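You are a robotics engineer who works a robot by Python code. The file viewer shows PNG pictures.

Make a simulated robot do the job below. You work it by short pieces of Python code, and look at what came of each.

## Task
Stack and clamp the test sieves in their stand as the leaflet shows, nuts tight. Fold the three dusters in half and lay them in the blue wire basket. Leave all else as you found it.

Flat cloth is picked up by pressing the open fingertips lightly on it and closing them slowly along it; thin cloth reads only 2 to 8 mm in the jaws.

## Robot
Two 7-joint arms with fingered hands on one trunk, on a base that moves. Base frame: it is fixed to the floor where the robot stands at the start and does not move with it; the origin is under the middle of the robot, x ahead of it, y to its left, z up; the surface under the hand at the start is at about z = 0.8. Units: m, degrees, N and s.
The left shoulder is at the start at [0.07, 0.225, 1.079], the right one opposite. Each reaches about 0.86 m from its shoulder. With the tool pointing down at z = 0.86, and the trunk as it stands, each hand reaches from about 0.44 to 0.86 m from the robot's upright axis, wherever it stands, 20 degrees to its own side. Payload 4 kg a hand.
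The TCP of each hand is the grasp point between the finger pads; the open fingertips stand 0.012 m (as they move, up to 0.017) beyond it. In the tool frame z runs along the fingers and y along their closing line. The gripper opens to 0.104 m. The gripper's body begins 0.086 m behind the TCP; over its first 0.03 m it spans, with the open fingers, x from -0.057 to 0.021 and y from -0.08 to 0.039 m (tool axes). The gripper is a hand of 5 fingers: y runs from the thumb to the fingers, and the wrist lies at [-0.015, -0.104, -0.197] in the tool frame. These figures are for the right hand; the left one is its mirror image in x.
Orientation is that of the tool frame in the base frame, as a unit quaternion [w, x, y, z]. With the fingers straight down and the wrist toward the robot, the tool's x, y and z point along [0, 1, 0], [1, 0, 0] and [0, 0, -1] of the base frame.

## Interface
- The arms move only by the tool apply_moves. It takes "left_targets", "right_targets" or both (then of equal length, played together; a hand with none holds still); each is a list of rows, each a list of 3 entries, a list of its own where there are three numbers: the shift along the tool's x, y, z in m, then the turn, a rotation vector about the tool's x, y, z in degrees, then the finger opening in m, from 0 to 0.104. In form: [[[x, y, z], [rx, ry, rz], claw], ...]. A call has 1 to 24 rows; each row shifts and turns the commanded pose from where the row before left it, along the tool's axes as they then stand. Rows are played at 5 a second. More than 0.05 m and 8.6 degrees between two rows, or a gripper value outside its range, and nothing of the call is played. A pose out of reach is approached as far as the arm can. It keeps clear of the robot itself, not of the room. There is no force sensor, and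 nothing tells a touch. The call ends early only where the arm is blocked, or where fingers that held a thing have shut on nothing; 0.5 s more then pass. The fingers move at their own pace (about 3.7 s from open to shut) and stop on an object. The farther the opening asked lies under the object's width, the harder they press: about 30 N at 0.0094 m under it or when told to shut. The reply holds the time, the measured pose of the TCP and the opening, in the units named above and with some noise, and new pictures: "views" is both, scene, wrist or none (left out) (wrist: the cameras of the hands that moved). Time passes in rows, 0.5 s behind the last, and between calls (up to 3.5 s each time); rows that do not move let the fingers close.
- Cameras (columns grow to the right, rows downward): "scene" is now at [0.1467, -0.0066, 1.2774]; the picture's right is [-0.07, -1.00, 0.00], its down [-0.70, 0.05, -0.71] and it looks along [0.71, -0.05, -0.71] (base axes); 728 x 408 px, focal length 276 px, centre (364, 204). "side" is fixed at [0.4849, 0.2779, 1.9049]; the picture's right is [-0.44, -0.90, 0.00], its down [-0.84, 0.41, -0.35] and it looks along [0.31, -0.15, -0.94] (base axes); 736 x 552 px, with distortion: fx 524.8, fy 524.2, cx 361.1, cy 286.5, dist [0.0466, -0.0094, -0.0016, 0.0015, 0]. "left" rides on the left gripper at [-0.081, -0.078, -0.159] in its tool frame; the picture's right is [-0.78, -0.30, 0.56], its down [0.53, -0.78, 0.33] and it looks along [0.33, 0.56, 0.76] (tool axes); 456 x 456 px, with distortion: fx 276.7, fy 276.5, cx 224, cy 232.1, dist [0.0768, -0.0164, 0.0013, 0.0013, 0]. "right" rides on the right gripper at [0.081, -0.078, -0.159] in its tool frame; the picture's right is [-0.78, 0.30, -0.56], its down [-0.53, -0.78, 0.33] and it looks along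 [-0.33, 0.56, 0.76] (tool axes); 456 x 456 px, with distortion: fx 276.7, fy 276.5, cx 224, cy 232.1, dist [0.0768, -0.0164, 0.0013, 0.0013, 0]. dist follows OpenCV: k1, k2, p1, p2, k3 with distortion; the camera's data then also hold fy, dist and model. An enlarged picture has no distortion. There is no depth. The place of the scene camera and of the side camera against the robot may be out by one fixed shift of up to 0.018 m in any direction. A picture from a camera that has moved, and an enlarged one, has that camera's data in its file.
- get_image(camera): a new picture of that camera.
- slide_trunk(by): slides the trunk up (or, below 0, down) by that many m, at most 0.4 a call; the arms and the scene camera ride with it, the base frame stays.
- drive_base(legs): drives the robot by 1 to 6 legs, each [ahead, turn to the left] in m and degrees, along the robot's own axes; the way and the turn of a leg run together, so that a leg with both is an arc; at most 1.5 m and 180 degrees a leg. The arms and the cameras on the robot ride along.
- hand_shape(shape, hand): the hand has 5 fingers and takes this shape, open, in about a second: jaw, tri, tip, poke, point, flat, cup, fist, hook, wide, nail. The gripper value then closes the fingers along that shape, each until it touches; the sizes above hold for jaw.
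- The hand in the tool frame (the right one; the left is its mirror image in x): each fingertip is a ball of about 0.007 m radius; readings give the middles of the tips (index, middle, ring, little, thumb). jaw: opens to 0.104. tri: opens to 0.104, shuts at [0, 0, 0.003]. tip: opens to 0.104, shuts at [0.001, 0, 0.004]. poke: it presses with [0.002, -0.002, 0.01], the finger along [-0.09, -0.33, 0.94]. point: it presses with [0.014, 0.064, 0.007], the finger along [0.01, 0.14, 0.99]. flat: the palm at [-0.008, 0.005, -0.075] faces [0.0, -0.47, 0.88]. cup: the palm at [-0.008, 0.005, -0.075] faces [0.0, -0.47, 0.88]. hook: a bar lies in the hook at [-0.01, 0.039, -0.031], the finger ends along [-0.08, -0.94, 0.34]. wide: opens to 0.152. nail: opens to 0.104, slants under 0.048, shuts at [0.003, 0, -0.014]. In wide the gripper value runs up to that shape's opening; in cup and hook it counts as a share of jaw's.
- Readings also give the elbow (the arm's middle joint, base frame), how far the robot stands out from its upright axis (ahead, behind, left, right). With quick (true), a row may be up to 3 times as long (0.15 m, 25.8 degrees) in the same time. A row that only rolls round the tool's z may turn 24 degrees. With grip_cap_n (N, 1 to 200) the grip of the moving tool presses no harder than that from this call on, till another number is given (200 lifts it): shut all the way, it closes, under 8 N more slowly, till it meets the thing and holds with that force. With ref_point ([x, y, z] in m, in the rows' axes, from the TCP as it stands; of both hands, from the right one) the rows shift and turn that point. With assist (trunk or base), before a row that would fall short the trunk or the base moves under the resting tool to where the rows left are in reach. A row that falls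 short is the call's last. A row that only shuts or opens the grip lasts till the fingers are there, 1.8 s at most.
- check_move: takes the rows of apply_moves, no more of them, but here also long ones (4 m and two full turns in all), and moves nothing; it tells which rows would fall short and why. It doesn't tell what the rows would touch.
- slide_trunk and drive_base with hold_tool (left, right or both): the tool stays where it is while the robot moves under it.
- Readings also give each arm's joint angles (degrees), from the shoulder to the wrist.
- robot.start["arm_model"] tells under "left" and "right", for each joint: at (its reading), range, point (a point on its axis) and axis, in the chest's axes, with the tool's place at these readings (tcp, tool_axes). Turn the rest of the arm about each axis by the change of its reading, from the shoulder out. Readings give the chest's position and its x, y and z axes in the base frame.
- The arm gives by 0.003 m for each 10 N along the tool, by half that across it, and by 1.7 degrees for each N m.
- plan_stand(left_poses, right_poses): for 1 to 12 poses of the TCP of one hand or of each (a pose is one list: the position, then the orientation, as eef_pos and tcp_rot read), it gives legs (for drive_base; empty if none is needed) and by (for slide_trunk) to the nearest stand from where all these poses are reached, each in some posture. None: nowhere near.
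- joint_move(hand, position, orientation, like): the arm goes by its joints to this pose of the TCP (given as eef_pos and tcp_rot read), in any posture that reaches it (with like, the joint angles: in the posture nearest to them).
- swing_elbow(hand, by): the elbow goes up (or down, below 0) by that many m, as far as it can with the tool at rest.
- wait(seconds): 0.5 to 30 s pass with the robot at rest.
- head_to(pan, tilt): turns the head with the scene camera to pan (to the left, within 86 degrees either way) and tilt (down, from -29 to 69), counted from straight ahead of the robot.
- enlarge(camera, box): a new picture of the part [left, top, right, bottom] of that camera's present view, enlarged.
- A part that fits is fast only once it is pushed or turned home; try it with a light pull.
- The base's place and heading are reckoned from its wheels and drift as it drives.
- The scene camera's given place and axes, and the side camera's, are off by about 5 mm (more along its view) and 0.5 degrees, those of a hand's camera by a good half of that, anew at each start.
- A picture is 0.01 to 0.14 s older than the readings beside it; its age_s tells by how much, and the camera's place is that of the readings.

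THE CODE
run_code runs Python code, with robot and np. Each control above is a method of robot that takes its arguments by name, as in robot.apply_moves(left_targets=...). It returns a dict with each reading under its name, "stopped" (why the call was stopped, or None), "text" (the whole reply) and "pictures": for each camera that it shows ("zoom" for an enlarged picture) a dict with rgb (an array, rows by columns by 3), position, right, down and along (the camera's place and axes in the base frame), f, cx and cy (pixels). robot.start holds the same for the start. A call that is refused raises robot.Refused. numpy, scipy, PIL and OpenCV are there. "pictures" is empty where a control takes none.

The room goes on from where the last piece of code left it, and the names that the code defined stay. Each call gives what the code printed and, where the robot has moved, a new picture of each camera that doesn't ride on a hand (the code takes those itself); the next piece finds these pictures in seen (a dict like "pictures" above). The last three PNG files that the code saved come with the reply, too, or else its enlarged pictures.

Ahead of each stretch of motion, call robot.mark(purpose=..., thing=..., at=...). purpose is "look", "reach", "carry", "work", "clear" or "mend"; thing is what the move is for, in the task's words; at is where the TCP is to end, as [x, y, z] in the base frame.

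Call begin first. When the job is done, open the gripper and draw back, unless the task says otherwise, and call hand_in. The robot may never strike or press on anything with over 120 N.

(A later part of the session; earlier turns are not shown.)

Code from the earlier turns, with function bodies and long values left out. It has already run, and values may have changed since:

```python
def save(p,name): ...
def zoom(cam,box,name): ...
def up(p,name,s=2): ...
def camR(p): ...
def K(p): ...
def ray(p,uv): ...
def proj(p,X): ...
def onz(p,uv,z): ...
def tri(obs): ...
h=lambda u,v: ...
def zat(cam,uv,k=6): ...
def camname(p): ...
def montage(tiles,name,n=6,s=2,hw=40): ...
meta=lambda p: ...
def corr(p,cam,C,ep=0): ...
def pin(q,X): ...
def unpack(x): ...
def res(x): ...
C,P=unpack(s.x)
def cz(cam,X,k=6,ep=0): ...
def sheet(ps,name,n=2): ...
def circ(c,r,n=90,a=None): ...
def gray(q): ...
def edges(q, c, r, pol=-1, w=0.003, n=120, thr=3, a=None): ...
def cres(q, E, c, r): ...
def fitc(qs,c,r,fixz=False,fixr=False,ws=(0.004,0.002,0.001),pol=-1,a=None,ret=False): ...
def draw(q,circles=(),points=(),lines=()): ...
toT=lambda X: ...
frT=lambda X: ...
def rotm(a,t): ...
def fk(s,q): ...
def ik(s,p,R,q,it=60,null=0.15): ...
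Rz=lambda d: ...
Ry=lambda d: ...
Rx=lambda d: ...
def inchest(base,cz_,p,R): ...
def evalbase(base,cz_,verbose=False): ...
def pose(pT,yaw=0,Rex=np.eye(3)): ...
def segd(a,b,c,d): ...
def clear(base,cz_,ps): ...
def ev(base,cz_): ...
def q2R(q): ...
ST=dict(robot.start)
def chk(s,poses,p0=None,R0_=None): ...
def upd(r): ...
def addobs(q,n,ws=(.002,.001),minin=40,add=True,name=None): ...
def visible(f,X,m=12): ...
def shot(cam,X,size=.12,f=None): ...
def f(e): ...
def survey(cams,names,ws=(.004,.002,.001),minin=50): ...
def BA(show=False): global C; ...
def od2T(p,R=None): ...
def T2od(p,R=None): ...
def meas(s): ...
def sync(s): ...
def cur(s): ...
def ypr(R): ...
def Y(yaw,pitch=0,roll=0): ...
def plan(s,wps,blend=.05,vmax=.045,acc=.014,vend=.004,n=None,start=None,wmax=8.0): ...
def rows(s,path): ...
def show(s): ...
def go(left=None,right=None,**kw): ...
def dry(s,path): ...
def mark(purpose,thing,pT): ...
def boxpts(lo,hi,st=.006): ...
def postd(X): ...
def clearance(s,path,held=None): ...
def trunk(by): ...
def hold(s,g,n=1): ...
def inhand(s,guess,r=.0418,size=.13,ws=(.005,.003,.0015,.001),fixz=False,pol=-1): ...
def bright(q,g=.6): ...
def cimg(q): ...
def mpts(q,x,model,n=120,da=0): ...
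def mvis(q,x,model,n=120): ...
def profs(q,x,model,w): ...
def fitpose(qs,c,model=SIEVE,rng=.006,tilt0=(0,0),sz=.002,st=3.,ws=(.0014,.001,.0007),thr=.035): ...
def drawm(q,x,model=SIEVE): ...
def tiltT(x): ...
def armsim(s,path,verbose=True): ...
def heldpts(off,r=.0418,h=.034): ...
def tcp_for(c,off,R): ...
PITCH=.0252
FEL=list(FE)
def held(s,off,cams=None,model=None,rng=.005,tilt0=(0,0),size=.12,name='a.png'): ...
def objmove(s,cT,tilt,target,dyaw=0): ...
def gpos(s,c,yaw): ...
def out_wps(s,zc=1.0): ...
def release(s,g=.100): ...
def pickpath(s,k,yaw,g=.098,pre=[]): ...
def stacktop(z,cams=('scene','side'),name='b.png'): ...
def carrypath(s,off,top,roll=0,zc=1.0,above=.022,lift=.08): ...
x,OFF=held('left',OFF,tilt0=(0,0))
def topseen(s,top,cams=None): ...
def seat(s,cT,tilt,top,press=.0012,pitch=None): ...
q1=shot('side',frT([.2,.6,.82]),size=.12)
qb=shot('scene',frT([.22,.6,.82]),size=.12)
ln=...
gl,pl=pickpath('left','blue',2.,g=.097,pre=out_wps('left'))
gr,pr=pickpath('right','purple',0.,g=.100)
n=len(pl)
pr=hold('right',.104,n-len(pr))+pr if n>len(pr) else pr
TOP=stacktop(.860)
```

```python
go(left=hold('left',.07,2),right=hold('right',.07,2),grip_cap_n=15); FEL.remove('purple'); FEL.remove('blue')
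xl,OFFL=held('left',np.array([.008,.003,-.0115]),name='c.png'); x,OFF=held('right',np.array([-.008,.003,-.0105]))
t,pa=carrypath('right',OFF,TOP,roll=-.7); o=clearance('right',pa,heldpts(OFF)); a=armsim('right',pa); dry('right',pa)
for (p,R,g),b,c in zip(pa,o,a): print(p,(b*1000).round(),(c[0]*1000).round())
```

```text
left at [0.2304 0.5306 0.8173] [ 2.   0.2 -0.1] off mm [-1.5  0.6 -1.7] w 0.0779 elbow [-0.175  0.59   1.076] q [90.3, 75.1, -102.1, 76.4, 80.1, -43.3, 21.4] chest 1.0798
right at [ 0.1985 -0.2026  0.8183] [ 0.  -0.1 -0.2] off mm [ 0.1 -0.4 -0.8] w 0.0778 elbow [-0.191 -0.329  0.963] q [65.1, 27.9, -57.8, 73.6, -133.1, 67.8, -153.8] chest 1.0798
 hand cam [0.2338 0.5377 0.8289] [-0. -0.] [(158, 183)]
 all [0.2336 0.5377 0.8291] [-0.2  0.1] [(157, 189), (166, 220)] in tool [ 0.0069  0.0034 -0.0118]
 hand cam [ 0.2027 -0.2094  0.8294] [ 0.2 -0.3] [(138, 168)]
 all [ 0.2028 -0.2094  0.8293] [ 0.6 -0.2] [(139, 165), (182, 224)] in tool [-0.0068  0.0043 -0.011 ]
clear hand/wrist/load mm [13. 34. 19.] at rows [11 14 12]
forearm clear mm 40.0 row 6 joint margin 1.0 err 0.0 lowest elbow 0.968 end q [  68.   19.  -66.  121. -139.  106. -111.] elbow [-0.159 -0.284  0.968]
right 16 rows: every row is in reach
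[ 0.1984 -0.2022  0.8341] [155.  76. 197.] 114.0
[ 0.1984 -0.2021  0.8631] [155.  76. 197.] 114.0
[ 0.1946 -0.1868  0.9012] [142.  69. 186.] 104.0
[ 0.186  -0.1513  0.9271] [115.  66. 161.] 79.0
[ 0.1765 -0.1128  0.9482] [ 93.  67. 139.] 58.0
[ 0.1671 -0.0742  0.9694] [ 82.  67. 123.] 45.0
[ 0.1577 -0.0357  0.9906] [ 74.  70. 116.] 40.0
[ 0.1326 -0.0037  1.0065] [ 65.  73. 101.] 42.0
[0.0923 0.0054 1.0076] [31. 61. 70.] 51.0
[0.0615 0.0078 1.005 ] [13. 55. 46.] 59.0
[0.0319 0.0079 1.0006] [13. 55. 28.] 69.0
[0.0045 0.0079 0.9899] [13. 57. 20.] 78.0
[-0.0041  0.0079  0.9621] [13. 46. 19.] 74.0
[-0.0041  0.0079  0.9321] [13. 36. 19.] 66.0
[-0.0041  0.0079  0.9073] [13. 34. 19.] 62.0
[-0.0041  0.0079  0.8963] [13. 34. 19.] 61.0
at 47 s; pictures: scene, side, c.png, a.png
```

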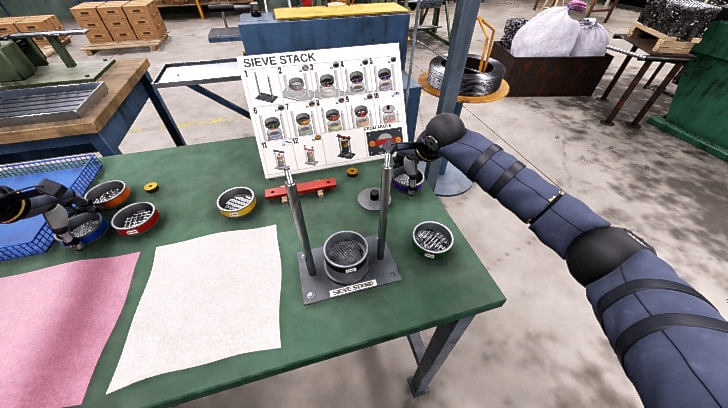

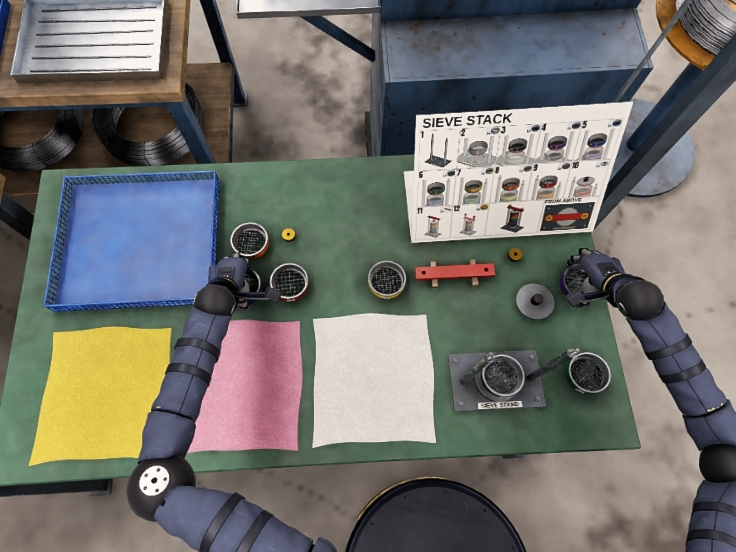

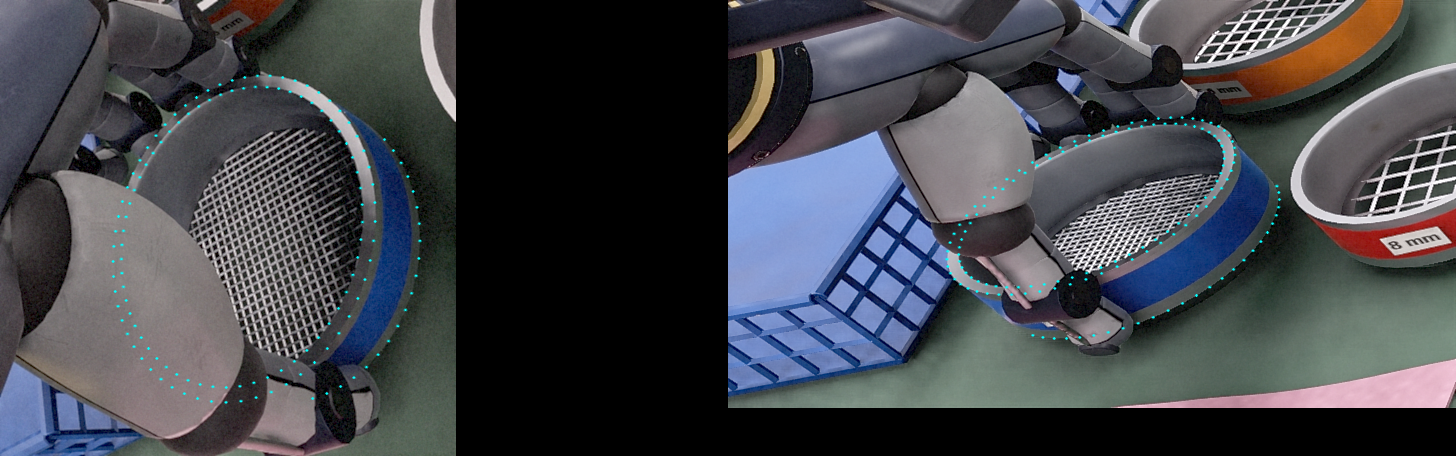

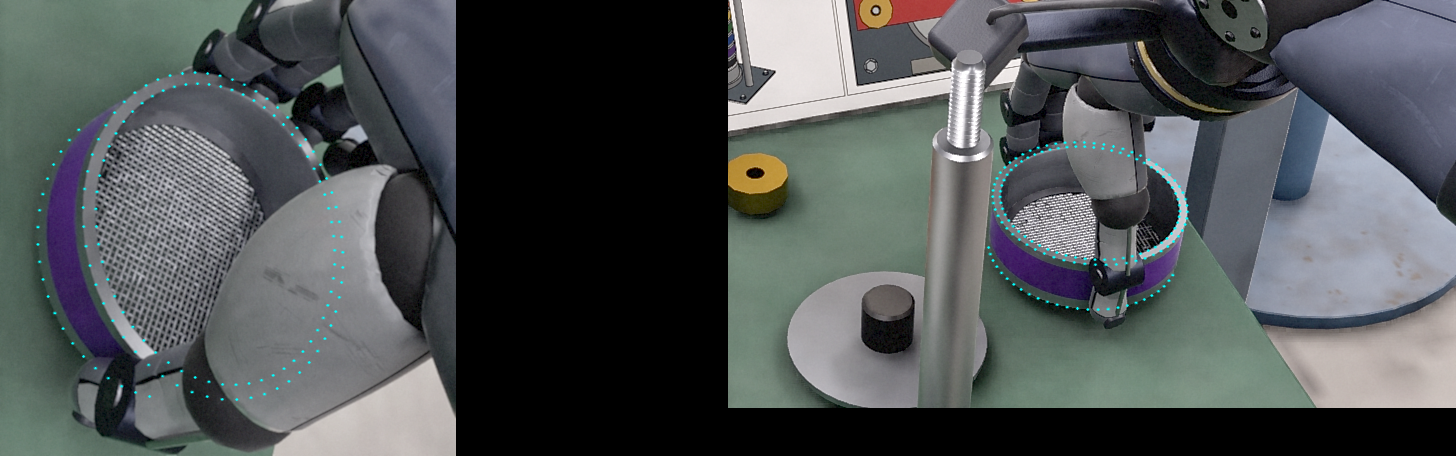

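```python
print(ST['left_fingertips'],ST['right_fingertips'])
t,pa=carrypath('right',OFF,TOP,roll=-.5,zc=1.01,lift=.13); o=clearance('right',pa,heldpts(OFF)); a=armsim('right',pa)
assert o.min()>.006 and a[:,0].min()>.02
mark('carry','purple sieve',t-[0,0,.022]); go(right=pa)
x,OFF=held('right',OFF); topseen('right',TOP)
```

```text
[[-0.0065, 0.0456, 0.0043], [0.0107, 0.0473, 0.0049], [0.0284, 0.0442, -0.0003], [0.0431, 0.0425, -0.0134], [-0.0004, -0.0443, 0.003]] [[0.0059, 0.0458, 0.0041], [-0.0103, 0.0485, 0.0039], [-0.0282, 0.0444, -0.0003], [-0.0416, 0.0429, -0.0137], [0.0005, -0.0446, 0.0033]]
clear hand/wrist/load mm [12. 34. 19.] at rows [13 16 14]
forearm clear mm 50.0 row 8 joint margin 1.0 err 0.0 lowest elbow 0.969 end q [  68.   19.  -66.  121. -139.  106. -110.] elbow [-0.159 -0.286  0.97 ]
right at [-0.0046  0.0078  0.8948] [ 0.1  0.1 -0.8] off mm [-0.5 -0.2 -1.5] w 0.079 elbow [-0.153 -0.31   1.056] q [85.2, 23.4, -82.8, 121.1, -127.9, 93.3, -98.2] chest 1.0795
 hand cam [-0.0004  0.0011  0.9051] [ 0.1 -0.2] [(142, 172)]
 all [-0.0006  0.0013  0.9055] [-0.2  0.2] [(150, 174), (163, 214)] in tool [-0.0067  0.004  -0.0107]
 top in right [0.0006 0.001  0.8601] [(112, 153)]
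 top in scene [0.0005 0.0011 0.8601] [(127, 166)]
at 51 s; pictures: scene, side, a.png
```

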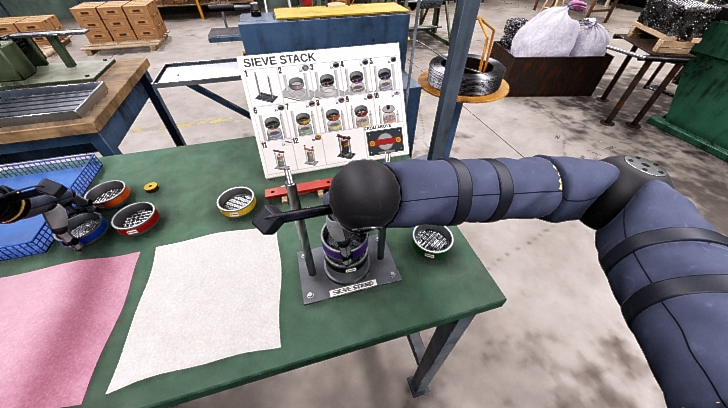

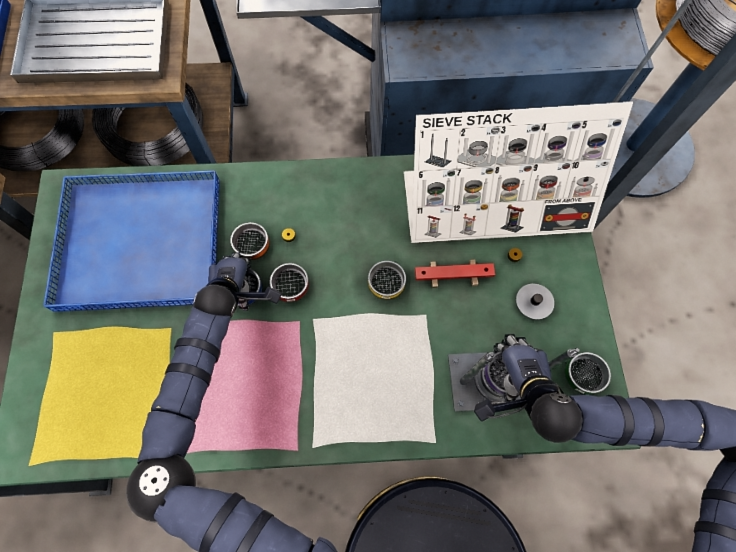

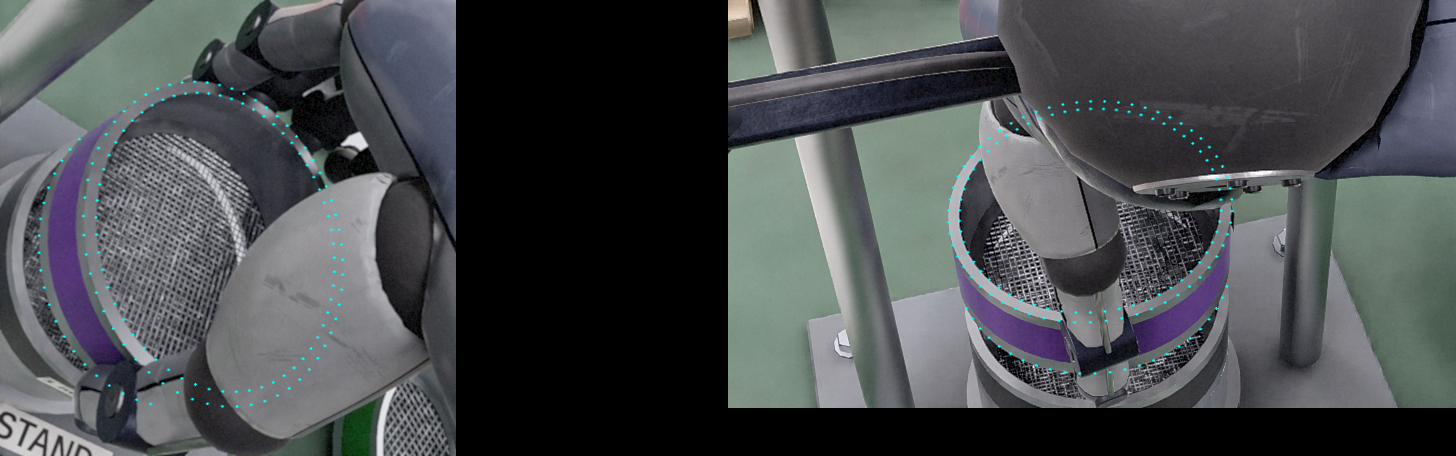

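```python
seat('right',[-.0005,.0012,.9053],(0,0),[.0005,.0011,.8601],press=.001)
x,o=held('right',OFF,rng=.002)
p,R=cur('right'); gr=gpos('right',toT(P['green']),0)
wp=[([p[0],p[1],.99],R,.1,.035),([.105,p[1],1.015],0),([.105,-.125,1.015],0),(gr+[0,0,.14],0),(gr,0,.1,.025)]
pr=plan('right',wp,blend=[.03,.045,.045,.04]); o=clearance('right',pr); a=armsim('right',pr); dry('right',pr)
for (p,R,g),b,c in zip(pr,o,a): print(p,(b*1000).round(),(c[0]*1000).round())
```

```text
right at [-0.0032  0.0079  0.8745] [ 0.1  0.1 -0.8] off mm [-0.1 -0.  -0.8] w 0.0787 elbow [-0.155 -0.31   1.04 ] q [82.2, 23.5, -83.9, 120.9, -131.4, 92.4, -98.3] chest 1.0804
 hand cam [0.0011 0.0004 0.8848] [-0.3 -0.1] [(136, 172)]
 all [0.0004 0.0007 0.8857] [-0.5  0.4] [(131, 168), (145, 188)] in tool [-0.0073  0.0036 -0.0111]
clear hand/wrist/load mm [  12.   33. 9000.] at rows [4 0 0]
forearm clear mm 60.0 row 0 joint margin 16.0 err 0.0 lowest elbow 1.012 end q [  69.   56.  -78.  123. -134.   71. -121.] elbow [-0.302 -0.432  1.012]
right 18 rows: every row is in reach
[-0.0031  0.0079  0.8902] [  12.   33. 9000.] 60.0
[-0.0031  0.0079  0.9189] [  12.   33. 9000.] 68.0
[-0.0031  0.0079  0.9537] [  12.   41. 9000.] 83.0
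[0.006  0.0079 0.9863] [  12.   53. 9000.] 96.0
[0.0446 0.0079 1.001 ] [  12.   52. 9000.] 87.0
[0.0873 0.0019 1.0109] [  26.   59. 9000.] 79.0
[ 0.105  -0.0366  1.015 ] [  23.   56. 9000.] 85.0
[ 0.105  -0.0813  1.015 ] [  20.   57. 9000.] 98.0
[ 0.0928 -0.123   1.0085] [  25.   65. 9000.] 108.0
[ 0.0601 -0.1472  0.9912] [  45.   64. 9000.] 110.0
[ 0.0256 -0.1641  0.9724] [  62.   68. 9000.] 118.0
[ 0.0066 -0.1736  0.9512] [  72.   65. 9000.] 121.0
[ 0.     -0.1768  0.9276] [  75.   58. 9000.] 116.0
[-0.0004 -0.177   0.9027] [  75.   50. 9000.] 108.0
[-0.0004 -0.177   0.8779] [  75.   47. 9000.] 103.0
[-0.0004 -0.177   0.853 ] [  75.   47. 9000.] 102.0
[-0.0004 -0.177   0.83  ] [  75.   47. 9000.] 102.0
[-0.0004 -0.177   0.819 ] [  75.   47. 9000.] 102.0
at 52 s; pictures: scene, side, a.png
```

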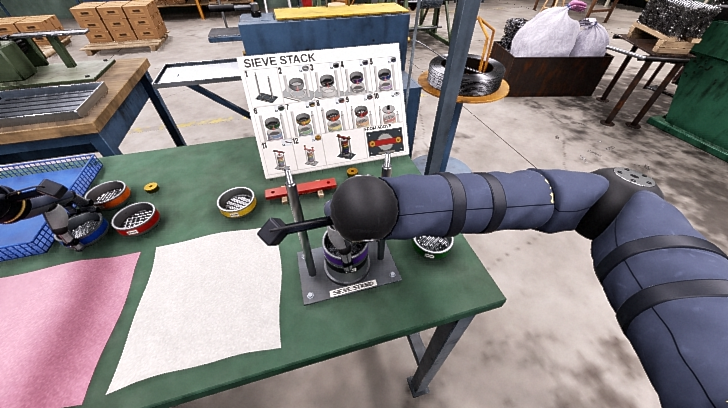

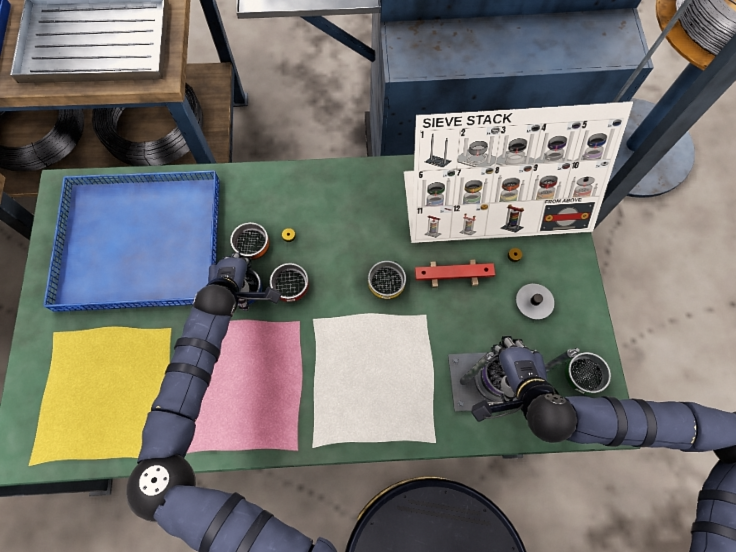

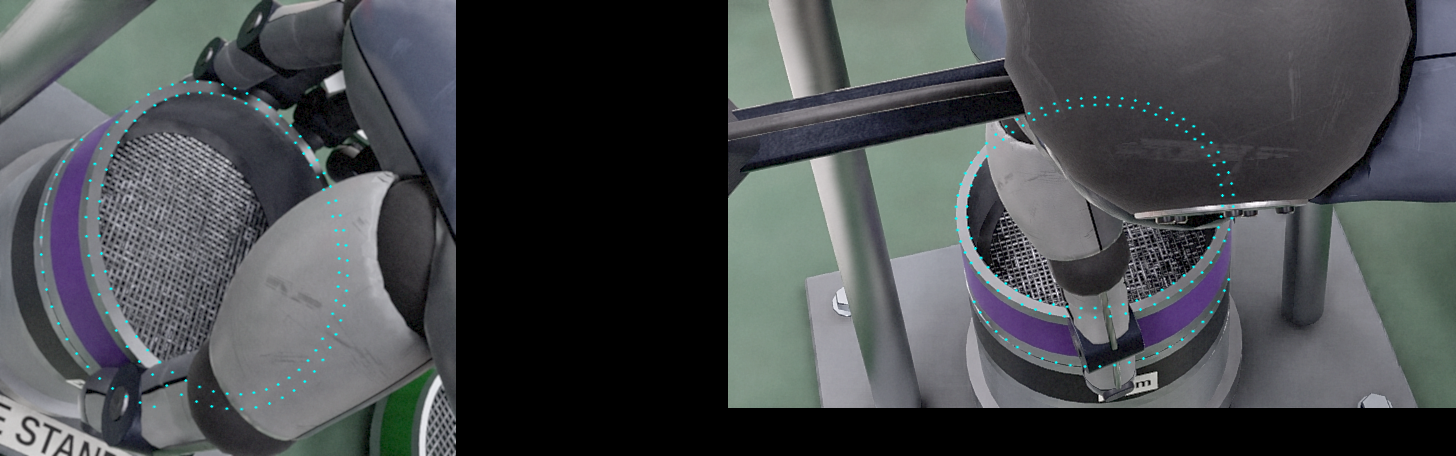

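```python
release('right')
p,R=cur('right'); W=np.array([.04,-.285,.93])
pr=plan('right',[([p[0],p[1],.99],R,.1,.035),([.105,p[1],1.015],0),([.105,-.14,1.015],0),(W,0)],blend=[.03,.045,.06]); o=clearance('right',pr); a=armsim('right',pr)
assert o[:,:2].min()>.006 and a[:,0].min()>.02
mark('clear','purple sieve',W); go(right=pr)
TOP=stacktop(.8853)
print(survey(['right'],['green','lid','nutR','barR']))
t,pa=carrypath('left',OFFL,TOP,roll=.5,lift=.09); o=clearance('left',pa,heldpts(OFFL)); a=armsim('left',pa)
assert o.min()>.006 and a[:,0].min()>.015 and abs(TOP[2]-.8853)<.0015
mark('carry','blue sieve',t-[0,0,.022]); go(left=pa)
x,OFF=held('left',OFFL); topseen('left',TOP)
```

```text
right at [-0.004   0.0082  0.8743] [ 0.1  0.1 -0.8] off mm [-0.9  0.3 -1. ] w 0.0959 elbow [-0.155 -0.31   1.04 ] q [82.2, 23.5, -84.0, 121.0, -131.5, 92.5, -98.1] chest 1.0803
clear hand/wrist/load mm [  12.   33. 9000.] at rows [4 0 0]
forearm clear mm 60.0 row 0 joint margin 16.0 err 0.0 lowest elbow 1.048 end q [  80.   63.  -69.  109. -111.   72. -146.] elbow [-0.328 -0.449  1.058]
right at [ 0.0396 -0.2851  0.929 ] [ 0.  -0.1 -0.2] off mm [-0.4 -0.1 -1. ] w 0.0959 elbow [-0.328 -0.449  1.057] q [80.5, 62.8, -69.3, 108.8, -110.7, 71.9, -145.8] chest 1.0776
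top [-0.0007  0.0012  0.8852] [0.5 0.6] [(231, 238), (187, 222)]
[('right', 'green', [0.1, 0.3]), ('right', 'lid', [0.0, -0.0]), ('right', 'nutR', [0.1, 0.3])]
clear hand/wrist/load mm [10. 32. 19.] at rows [18 22 20]
forearm clear mm 56.0 row 22 joint margin 17.0 err 0.0 lowest elbow 1.078 end q [106.  15. -97. 115.  68. -95. 111.] elbow [-0.021  0.302  1.162]
left at [-0.0046 -0.006   0.9196] [-0.1  0.2  0.4] off mm [-0.5 -0.4 -0.9] w 0.0765 elbow [-0.021  0.303  1.16 ] q [104.9, 14.7, -96.8, 115.0, 67.7, -95.1, 111.2] chest 1.0788
 hand cam [-0.0019  0.0006  0.9314] [0.5 0.1] [(151, 187)]
 all [-0.0023  0.0003  0.9322] [0.9 0.6] [(140, 179), (144, 232)] in tool [ 0.0064  0.0022 -0.0126]
 top in left [-0.0007  0.0016  0.8852] [(120, 181)]
 top in scene [-0.0004  0.001   0.8852] [(134, 178)]
at 62 s; pictures: scene, side, b.png, a.png
```

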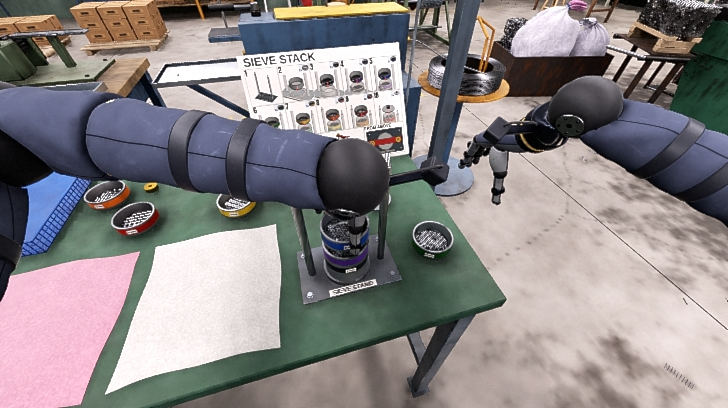

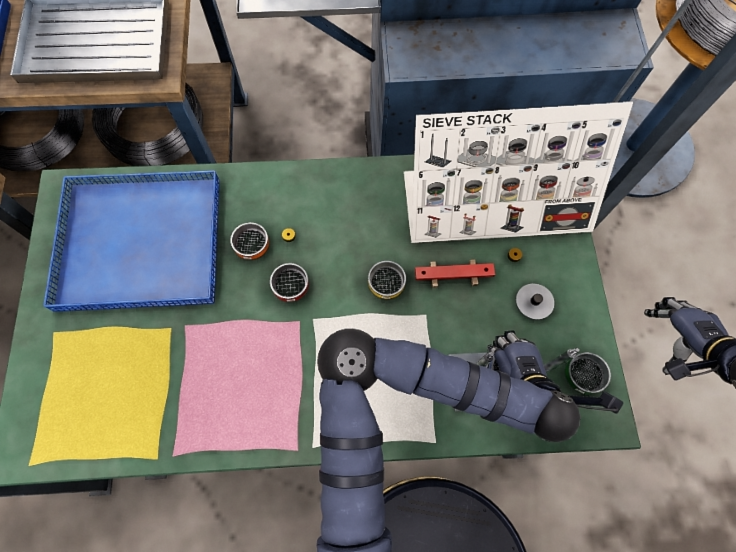

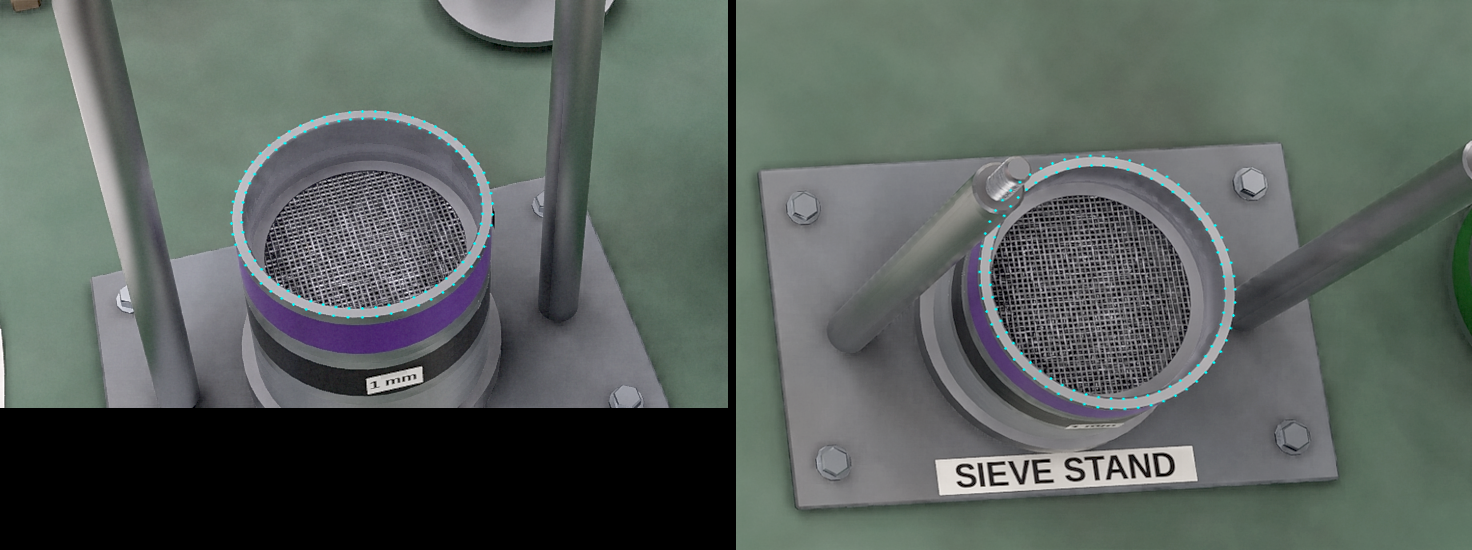

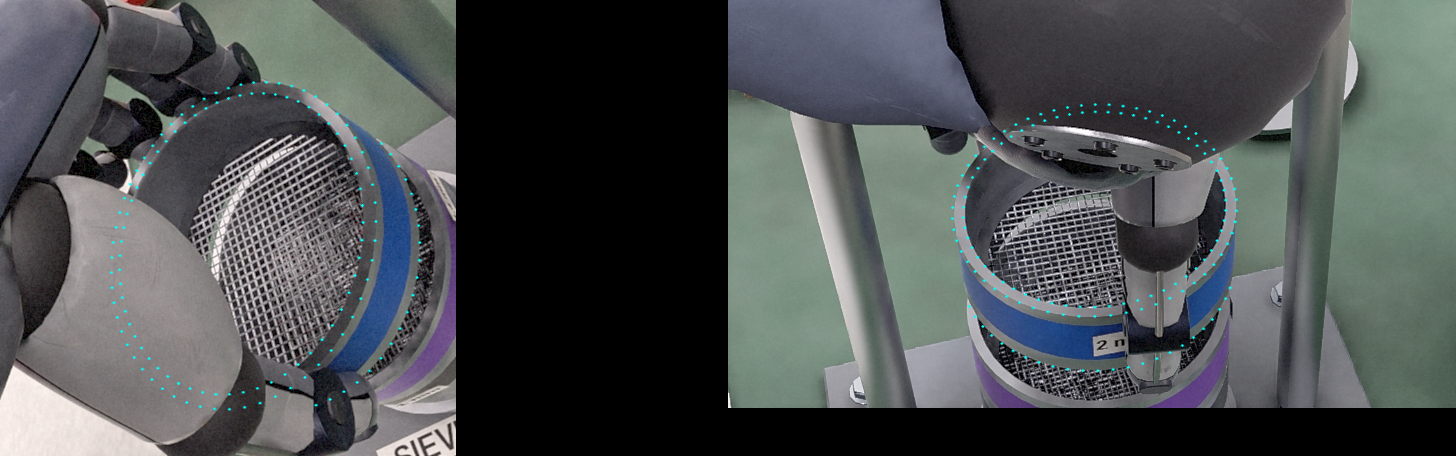

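```python
seat('left',[-.002,.0004,.9317],(.5,.2),[-.0004,.0013,.8852],press=.001)
x,o=held('left',OFF,rng=.002,name='c.png'); assert abs(x[2]-.9106)<.002 and max(abs(tiltT(x)))<1.5
release('left')
gl,pl=pickpath('left','yellow',-6.,g=.099,pre=out_wps('left'))
gr=gpos('right',toT(P['green']),0); pr=plan('right',[(gr+[0,0,.07],0,.099),(gr,0,.099,.022)],blend=.035)
for s,pa in(('left',pl),('right',pr)):
    o=clearance(s,pa); a=armsim(s,pa); assert o[:,:2].min()>.006 and a[:,0].min()>.01
pr=hold('right',.1,len(pl)-len(pr))+pr
mark('reach','green sieve and yellow sieve',gr)
go(left=pl+[(gl,Y(-6.),.07)]*2,right=pr+[(gr,Y(0),.07)]*2); FEL.remove('green'); FEL.remove('yellow')
TOP=stacktop(.9104)
xl,OFFL=held('left',np.array([.007,.003,-.0115]),name='c.png'); x,OFF=held('right',np.array([-.007,.003,-.0105]))
```

```text
left at [-0.0026 -0.005   0.8981] [ 0.2  0.1 -0.1] off mm [-0.1 -0.2 -0.2] w 0.0763 elbow [-0.017  0.303  1.147] q [102.6, 14.8, -98.7, 115.5, 64.4, -94.1, 112.9] chest 1.0788
 hand cam [-0.0009  0.0012  0.9117] [-0.5  0.9] [(140, 188)]
 all [-0.0006  0.0013  0.9112] [-0.5  0.8] [(149, 196), (136, 183)] in tool [ 0.0063  0.002  -0.0132]
left at [-0.0028 -0.0049  0.8979] [ 0.2  0.1 -0.1] off mm [-0.4 -0.1 -0.4] w 0.0934 elbow [-0.017  0.303  1.147] q [102.6, 14.8, -98.8, 115.5, 64.5, -94.1, 112.9] chest 1.0787
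clear hand/wrist/load mm [   9.   30. 9000.] at rows [0 0 0]
forearm clear mm 50.0 row 0 joint margin 18.0 err 0.0 lowest elbow 1.077 end q [  90.   47. -102.   92.   57.  -58.   63.] elbow [-0.06   0.478  1.077]
clear hand/wrist/load mm [  75.   47. 9000.] at rows [5 3 0]
forearm clear mm 102.0 row 7 joint margin 20.0 err 0.0 lowest elbow 1.011 end q [  69.   56.  -78.  123. -134.   71. -121.] elbow [-0.302 -0.432  1.011]
left at [0.2276 0.2109 0.8177] [-5.6  0.1  0.1] off mm [-0.5  0.2 -1.3] w 0.0778 elbow [-0.059  0.477  1.078] q [91.6, 46.8, -102.9, 91.6, 57.3, -57.8, 63.8] chest 1.0762
right at [-0.0006 -0.1773  0.8177] [ 0.  -0.  -0.2] off mm [-0.3 -0.3 -1.3] w 0.0806 elbow [-0.302 -0.432  1.007] q [68.6, 55.9, -77.2, 123.6, -133.8, 71.5, -121.3] chest 1.0762
top [-0.0004  0.0015  0.9104] [0.4 0.7] [(212, 239), (200, 222)]
 hand cam [0.2314 0.2172 0.8291] [0. 0.] [(147, 179)]
 all [0.2315 0.2172 0.8291] [-0.2  0.3] [(145, 181), (168, 226)] in tool [ 0.0067  0.0033 -0.0114]
 hand cam [ 0.0051 -0.185   0.8281] [ 0.2 -0.6] [(142, 171)]
 all [ 0.0044 -0.1848  0.8294] [ 0.3 -0.3] [(148, 166), (150, 198)] in tool [-0.0075  0.005  -0.0117]
at 70 s; pictures: scene, side, b.png, c.png, a.png
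```

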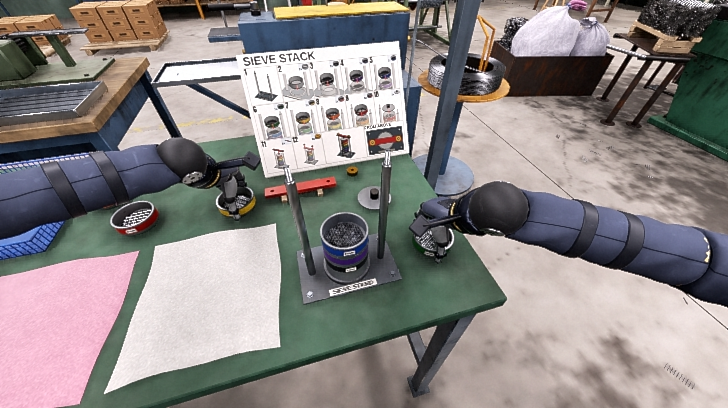

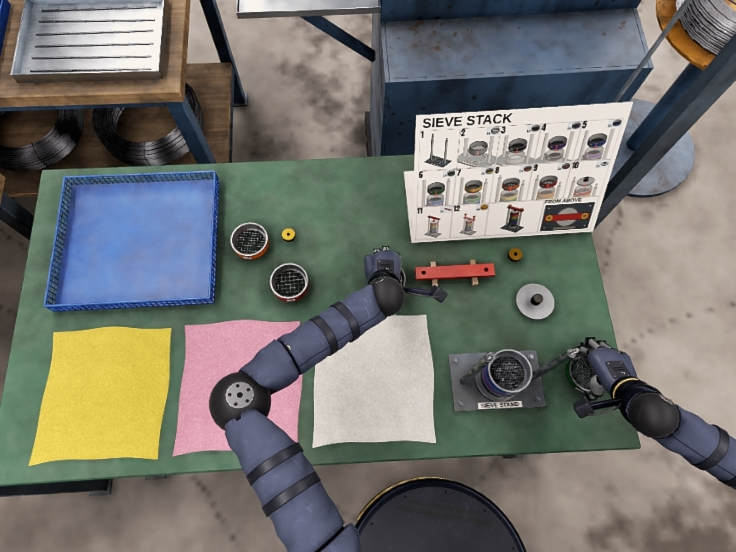

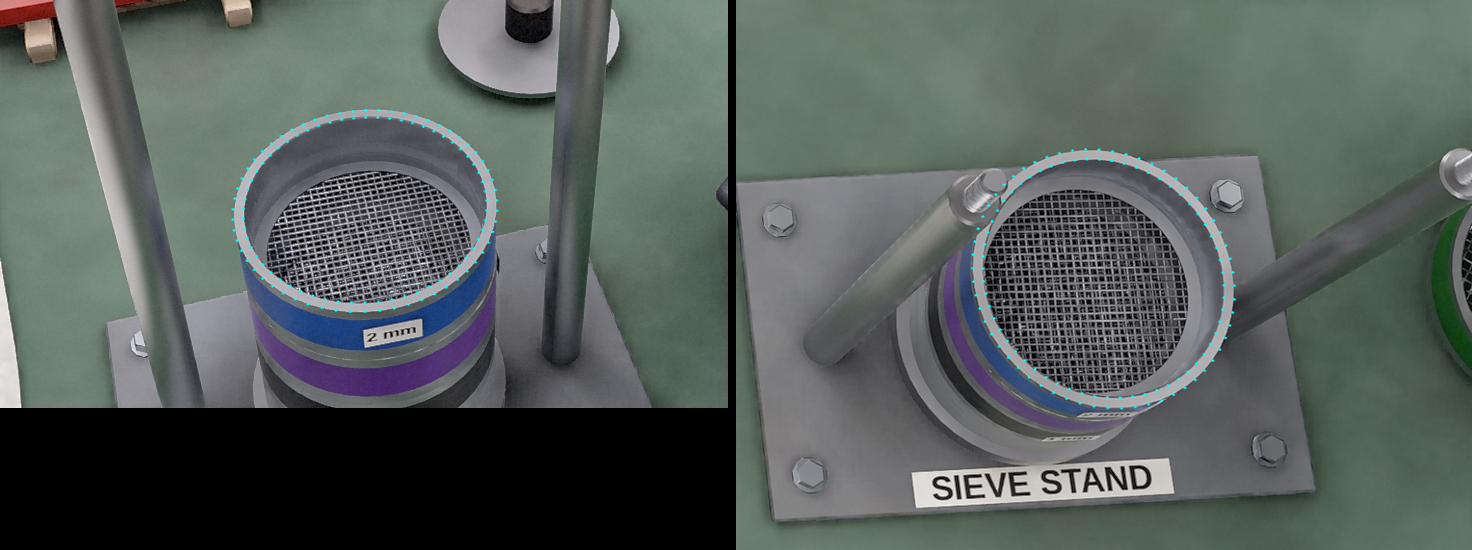

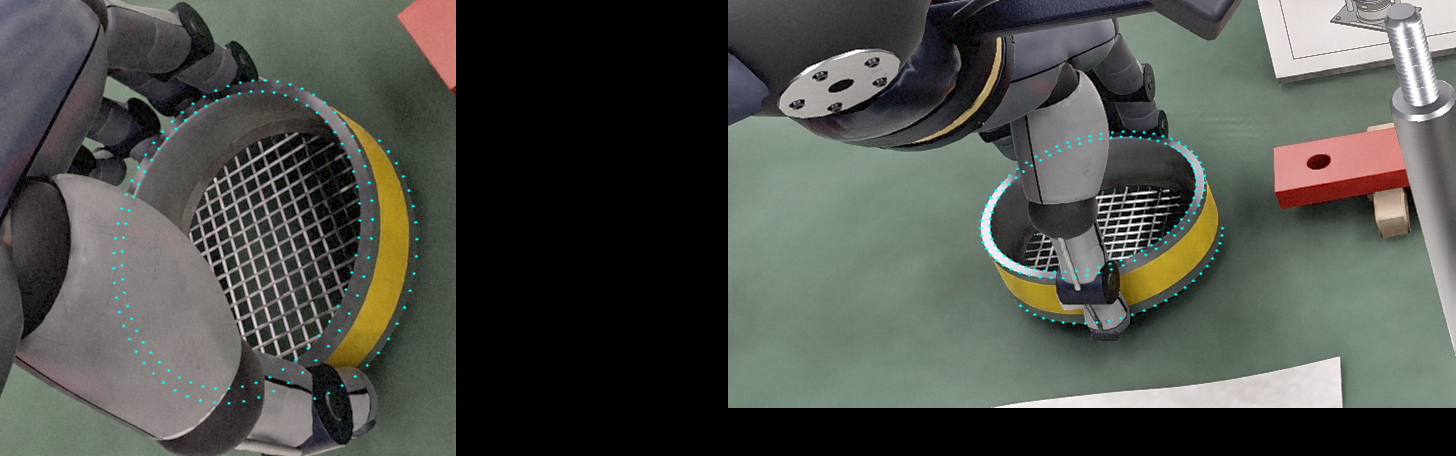

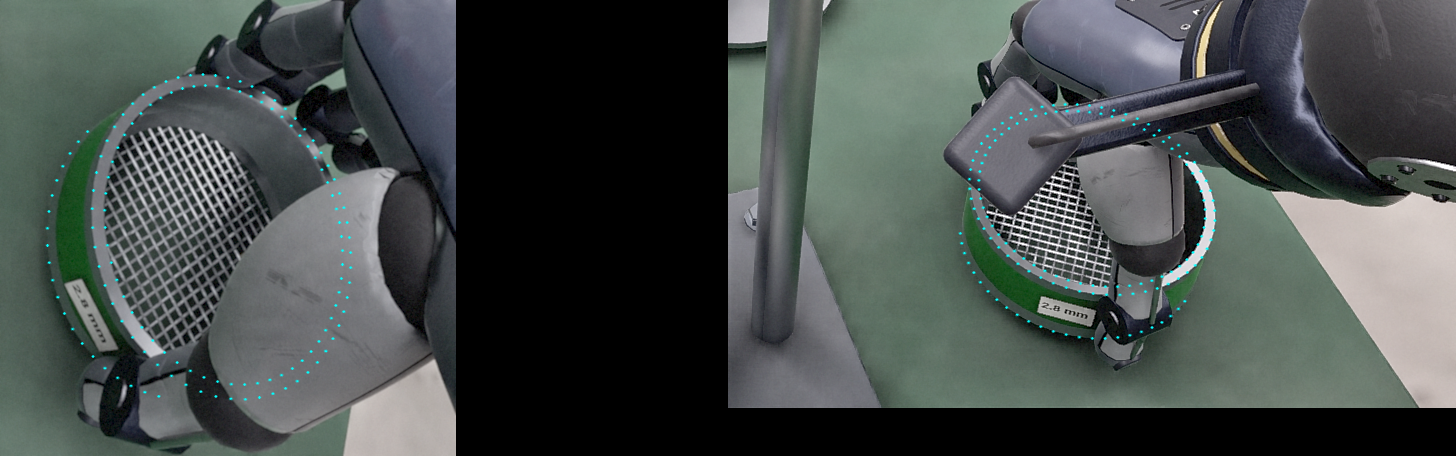

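```python
p=cur('right')[0]; R=Y(0,0,-.3); t=tcp_for(TOP+[0,0,PITCH+.022],OFF,R)
pa=plan('right',[(p+[0,0,.145],None),([.105,-.125,1.015],R),([.105,t[1],1.015],R),([t[0],t[1],1.0],R,None,.03),(t,R,None,.03)],blend=[.04,.045,.045,.03])
o=clearance('right',pa,heldpts(OFF)); a=armsim('right',pa); assert o.min()>.008 and a[:,0].min()>.02
mark('carry','green sieve',t-[0,0,.022]); go(right=pa)
x,OFF=held('right',OFF); topseen('right',TOP)
```

```text
clear hand/wrist/load mm [13. 40. 19.] at rows [13 15 14]
forearm clear mm 79.0 row 9 joint margin 15.0 err 0.0 lowest elbow 1.013 end q [  89.   22.  -76.  120. -121.   98. -101.] elbow [-0.149 -0.305  1.074]
right at [-0.0059  0.0091  0.945 ] [ 0.  -0.  -0.2] off mm [-0.5  0.1 -1. ] w 0.0803 elbow [-0.149 -0.306  1.074] q [88.1, 22.4, -76.0, 120.3, -122.1, 97.9, -100.4] chest 1.0794
 hand cam [-0.0009  0.0013  0.956 ] [ 0.3 -0.3] [(156, 176)]
 all [-0.0011  0.0016  0.9565] [-0.1  0.2] [(146, 163), (166, 225)] in tool [-0.0075  0.0047 -0.0115]
 top in right [0.0001 0.0012 0.9104] [(99, 153)]
 top in scene [-0.      0.0014  0.9104] [(130, 174)]
at 73 s; pictures: scene, side, a.png
```

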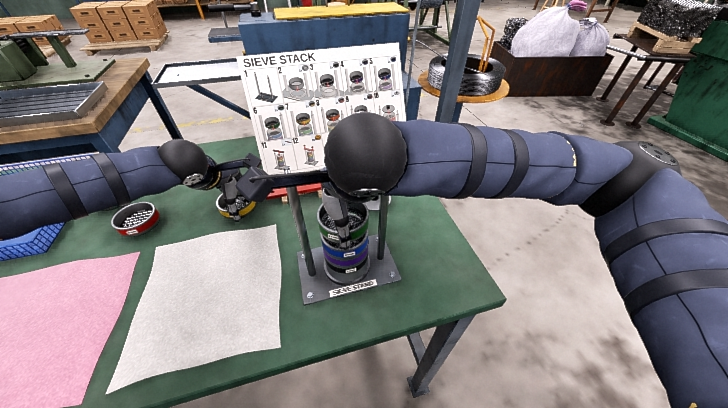

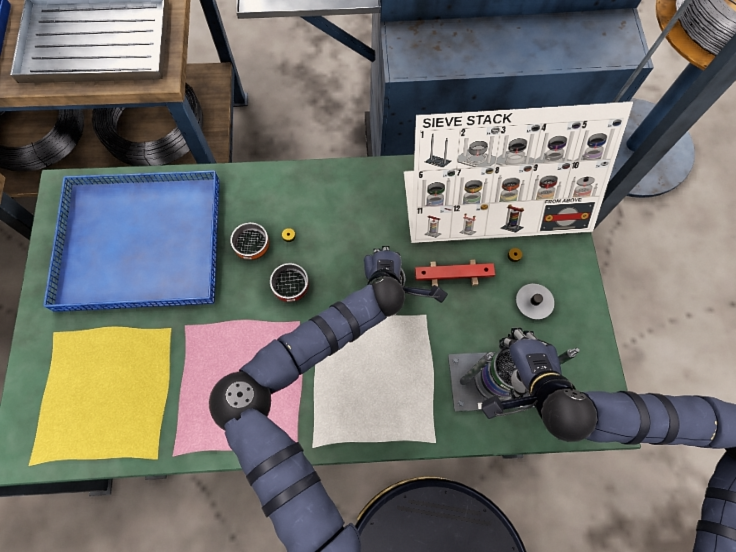

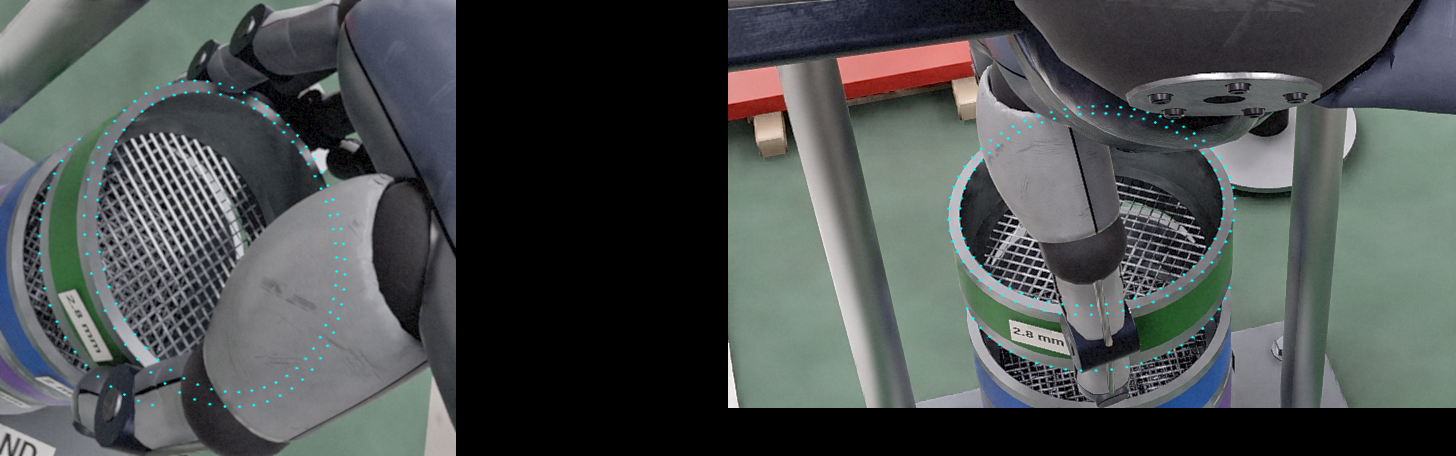

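```python
seat('right',[-.001,.0014,.9562],(0,0),[0,.0013,.9104],press=.0012)
x,o=held('right',OFF,rng=.002,name='c.png'); assert abs(x[2]-.9357)<.002 and max(abs(tiltT(x)))<1.5
release('right')
p,R=cur('right'); W=np.array([.15,-.27,.915])
pr=plan('right',[([p[0],p[1],.995],R,.1,.035),([.11,p[1],1.015],0),([.14,-.14,1.0],0),(W,0,.05)],blend=[.03,.045,.06]); o=clearance('right',pr); a=armsim('right',pr)
assert o[:,:2].min()>.006 and a[:,0].min()>.02
mark('clear','green sieve',W); go(right=pr)
TOP=stacktop(.9356)
print(survey(['right'],['lid','nutR','barR','barL']))
t,pa=carrypath('left',OFFL,TOP,roll=.3,lift=.10); o=clearance('left',pa,heldpts(OFFL)); a=armsim('left',pa)
assert o.min()>.006 and a[:,0].min()>.015 and abs(TOP[2]-.9356)<.0015
mark('carry','yellow sieve',t-[0,0,.022]); go(left=pa)
x,OFF=held('left',OFFL); topseen('left',TOP)
```

```text
right at [-0.0051  0.0086  0.9234] [ 0.  -0.  -0.2] off mm [-0.7 -0.2 -0.8] w 0.0799 elbow [-0.151 -0.308  1.063] q [86.2, 22.9, -78.2, 120.9, -124.9, 96.2, -99.8] chest 1.0794
 hand cam [-0.0016  0.002   0.937 ] [1. 1.] [(124, 165)]
 all [-0.0002  0.0012  0.9347] [-0.   0.2] [(118, 149), (169, 211)] in tool [-0.0075  0.005  -0.0112]
right at [-0.0049  0.0088  0.9232] [ 0.  -0.  -0.2] off mm [-0.5 -0.1 -1. ] w 0.0979 elbow [-0.151 -0.308  1.063] q [86.1, 22.9, -78.2, 120.8, -125.0, 96.2, -99.8] chest 1.0794
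clear hand/wrist/load mm [  13.   37. 9000.] at rows [0 0 0]
forearm clear mm 76.0 row 0 joint margin 15.0 err 0.0 lowest elbow 1.048 end q [  81.   44.  -71.   84. -114.   69. -153.] elbow [-0.236 -0.4    1.048]
right at [ 0.1496 -0.2707  0.9138] [ 0.  -0.  -0.2] off mm [-0.4 -0.7 -1.2] w 0.05 elbow [-0.237 -0.402  1.053] q [82.4, 44.9, -72.7, 84.3, -113.4, 68.1, -152.3] chest 1.0794
top [-0.0024  0.0012  0.9356] [0.4 0.7] [(201, 233), (206, 237)]
[('right', 'nutR', [0.1, 0.1])]
clear hand/wrist/load mm [10. 49. 19.] at rows [12 14 13]
forearm clear mm 85.0 row 6 joint margin 18.0 err 0.0 lowest elbow 1.086 end q [110.  15. -93. 113.  74. -97. 108.] elbow [-0.029  0.308  1.191]
left at [-0.006  -0.006   0.9697] [0. 0. 0.] off mm [-0.4 -0.6 -1.6] w 0.0761 elbow [-0.028  0.307  1.186] q [109.4, 15.3, -92.2, 113.6, 73.3, -97.5, 108.1] chest 1.0797
 hand cam [-0.0038  0.0007  0.9817] [-0.6  0.2] [(146, 177)]
 all [-0.0041  0.0005  0.9823] [-0.8  0.3] [(142, 178), (146, 212)] in tool [ 0.0064  0.0019 -0.0126]
 top in left [-0.0025  0.0014  0.9356] [(95, 156)]
 top in scene [-0.002   0.0011  0.9356] [(125, 180)]
at 83 s; pictures: scene, side, c.png, b.png, a.png
```

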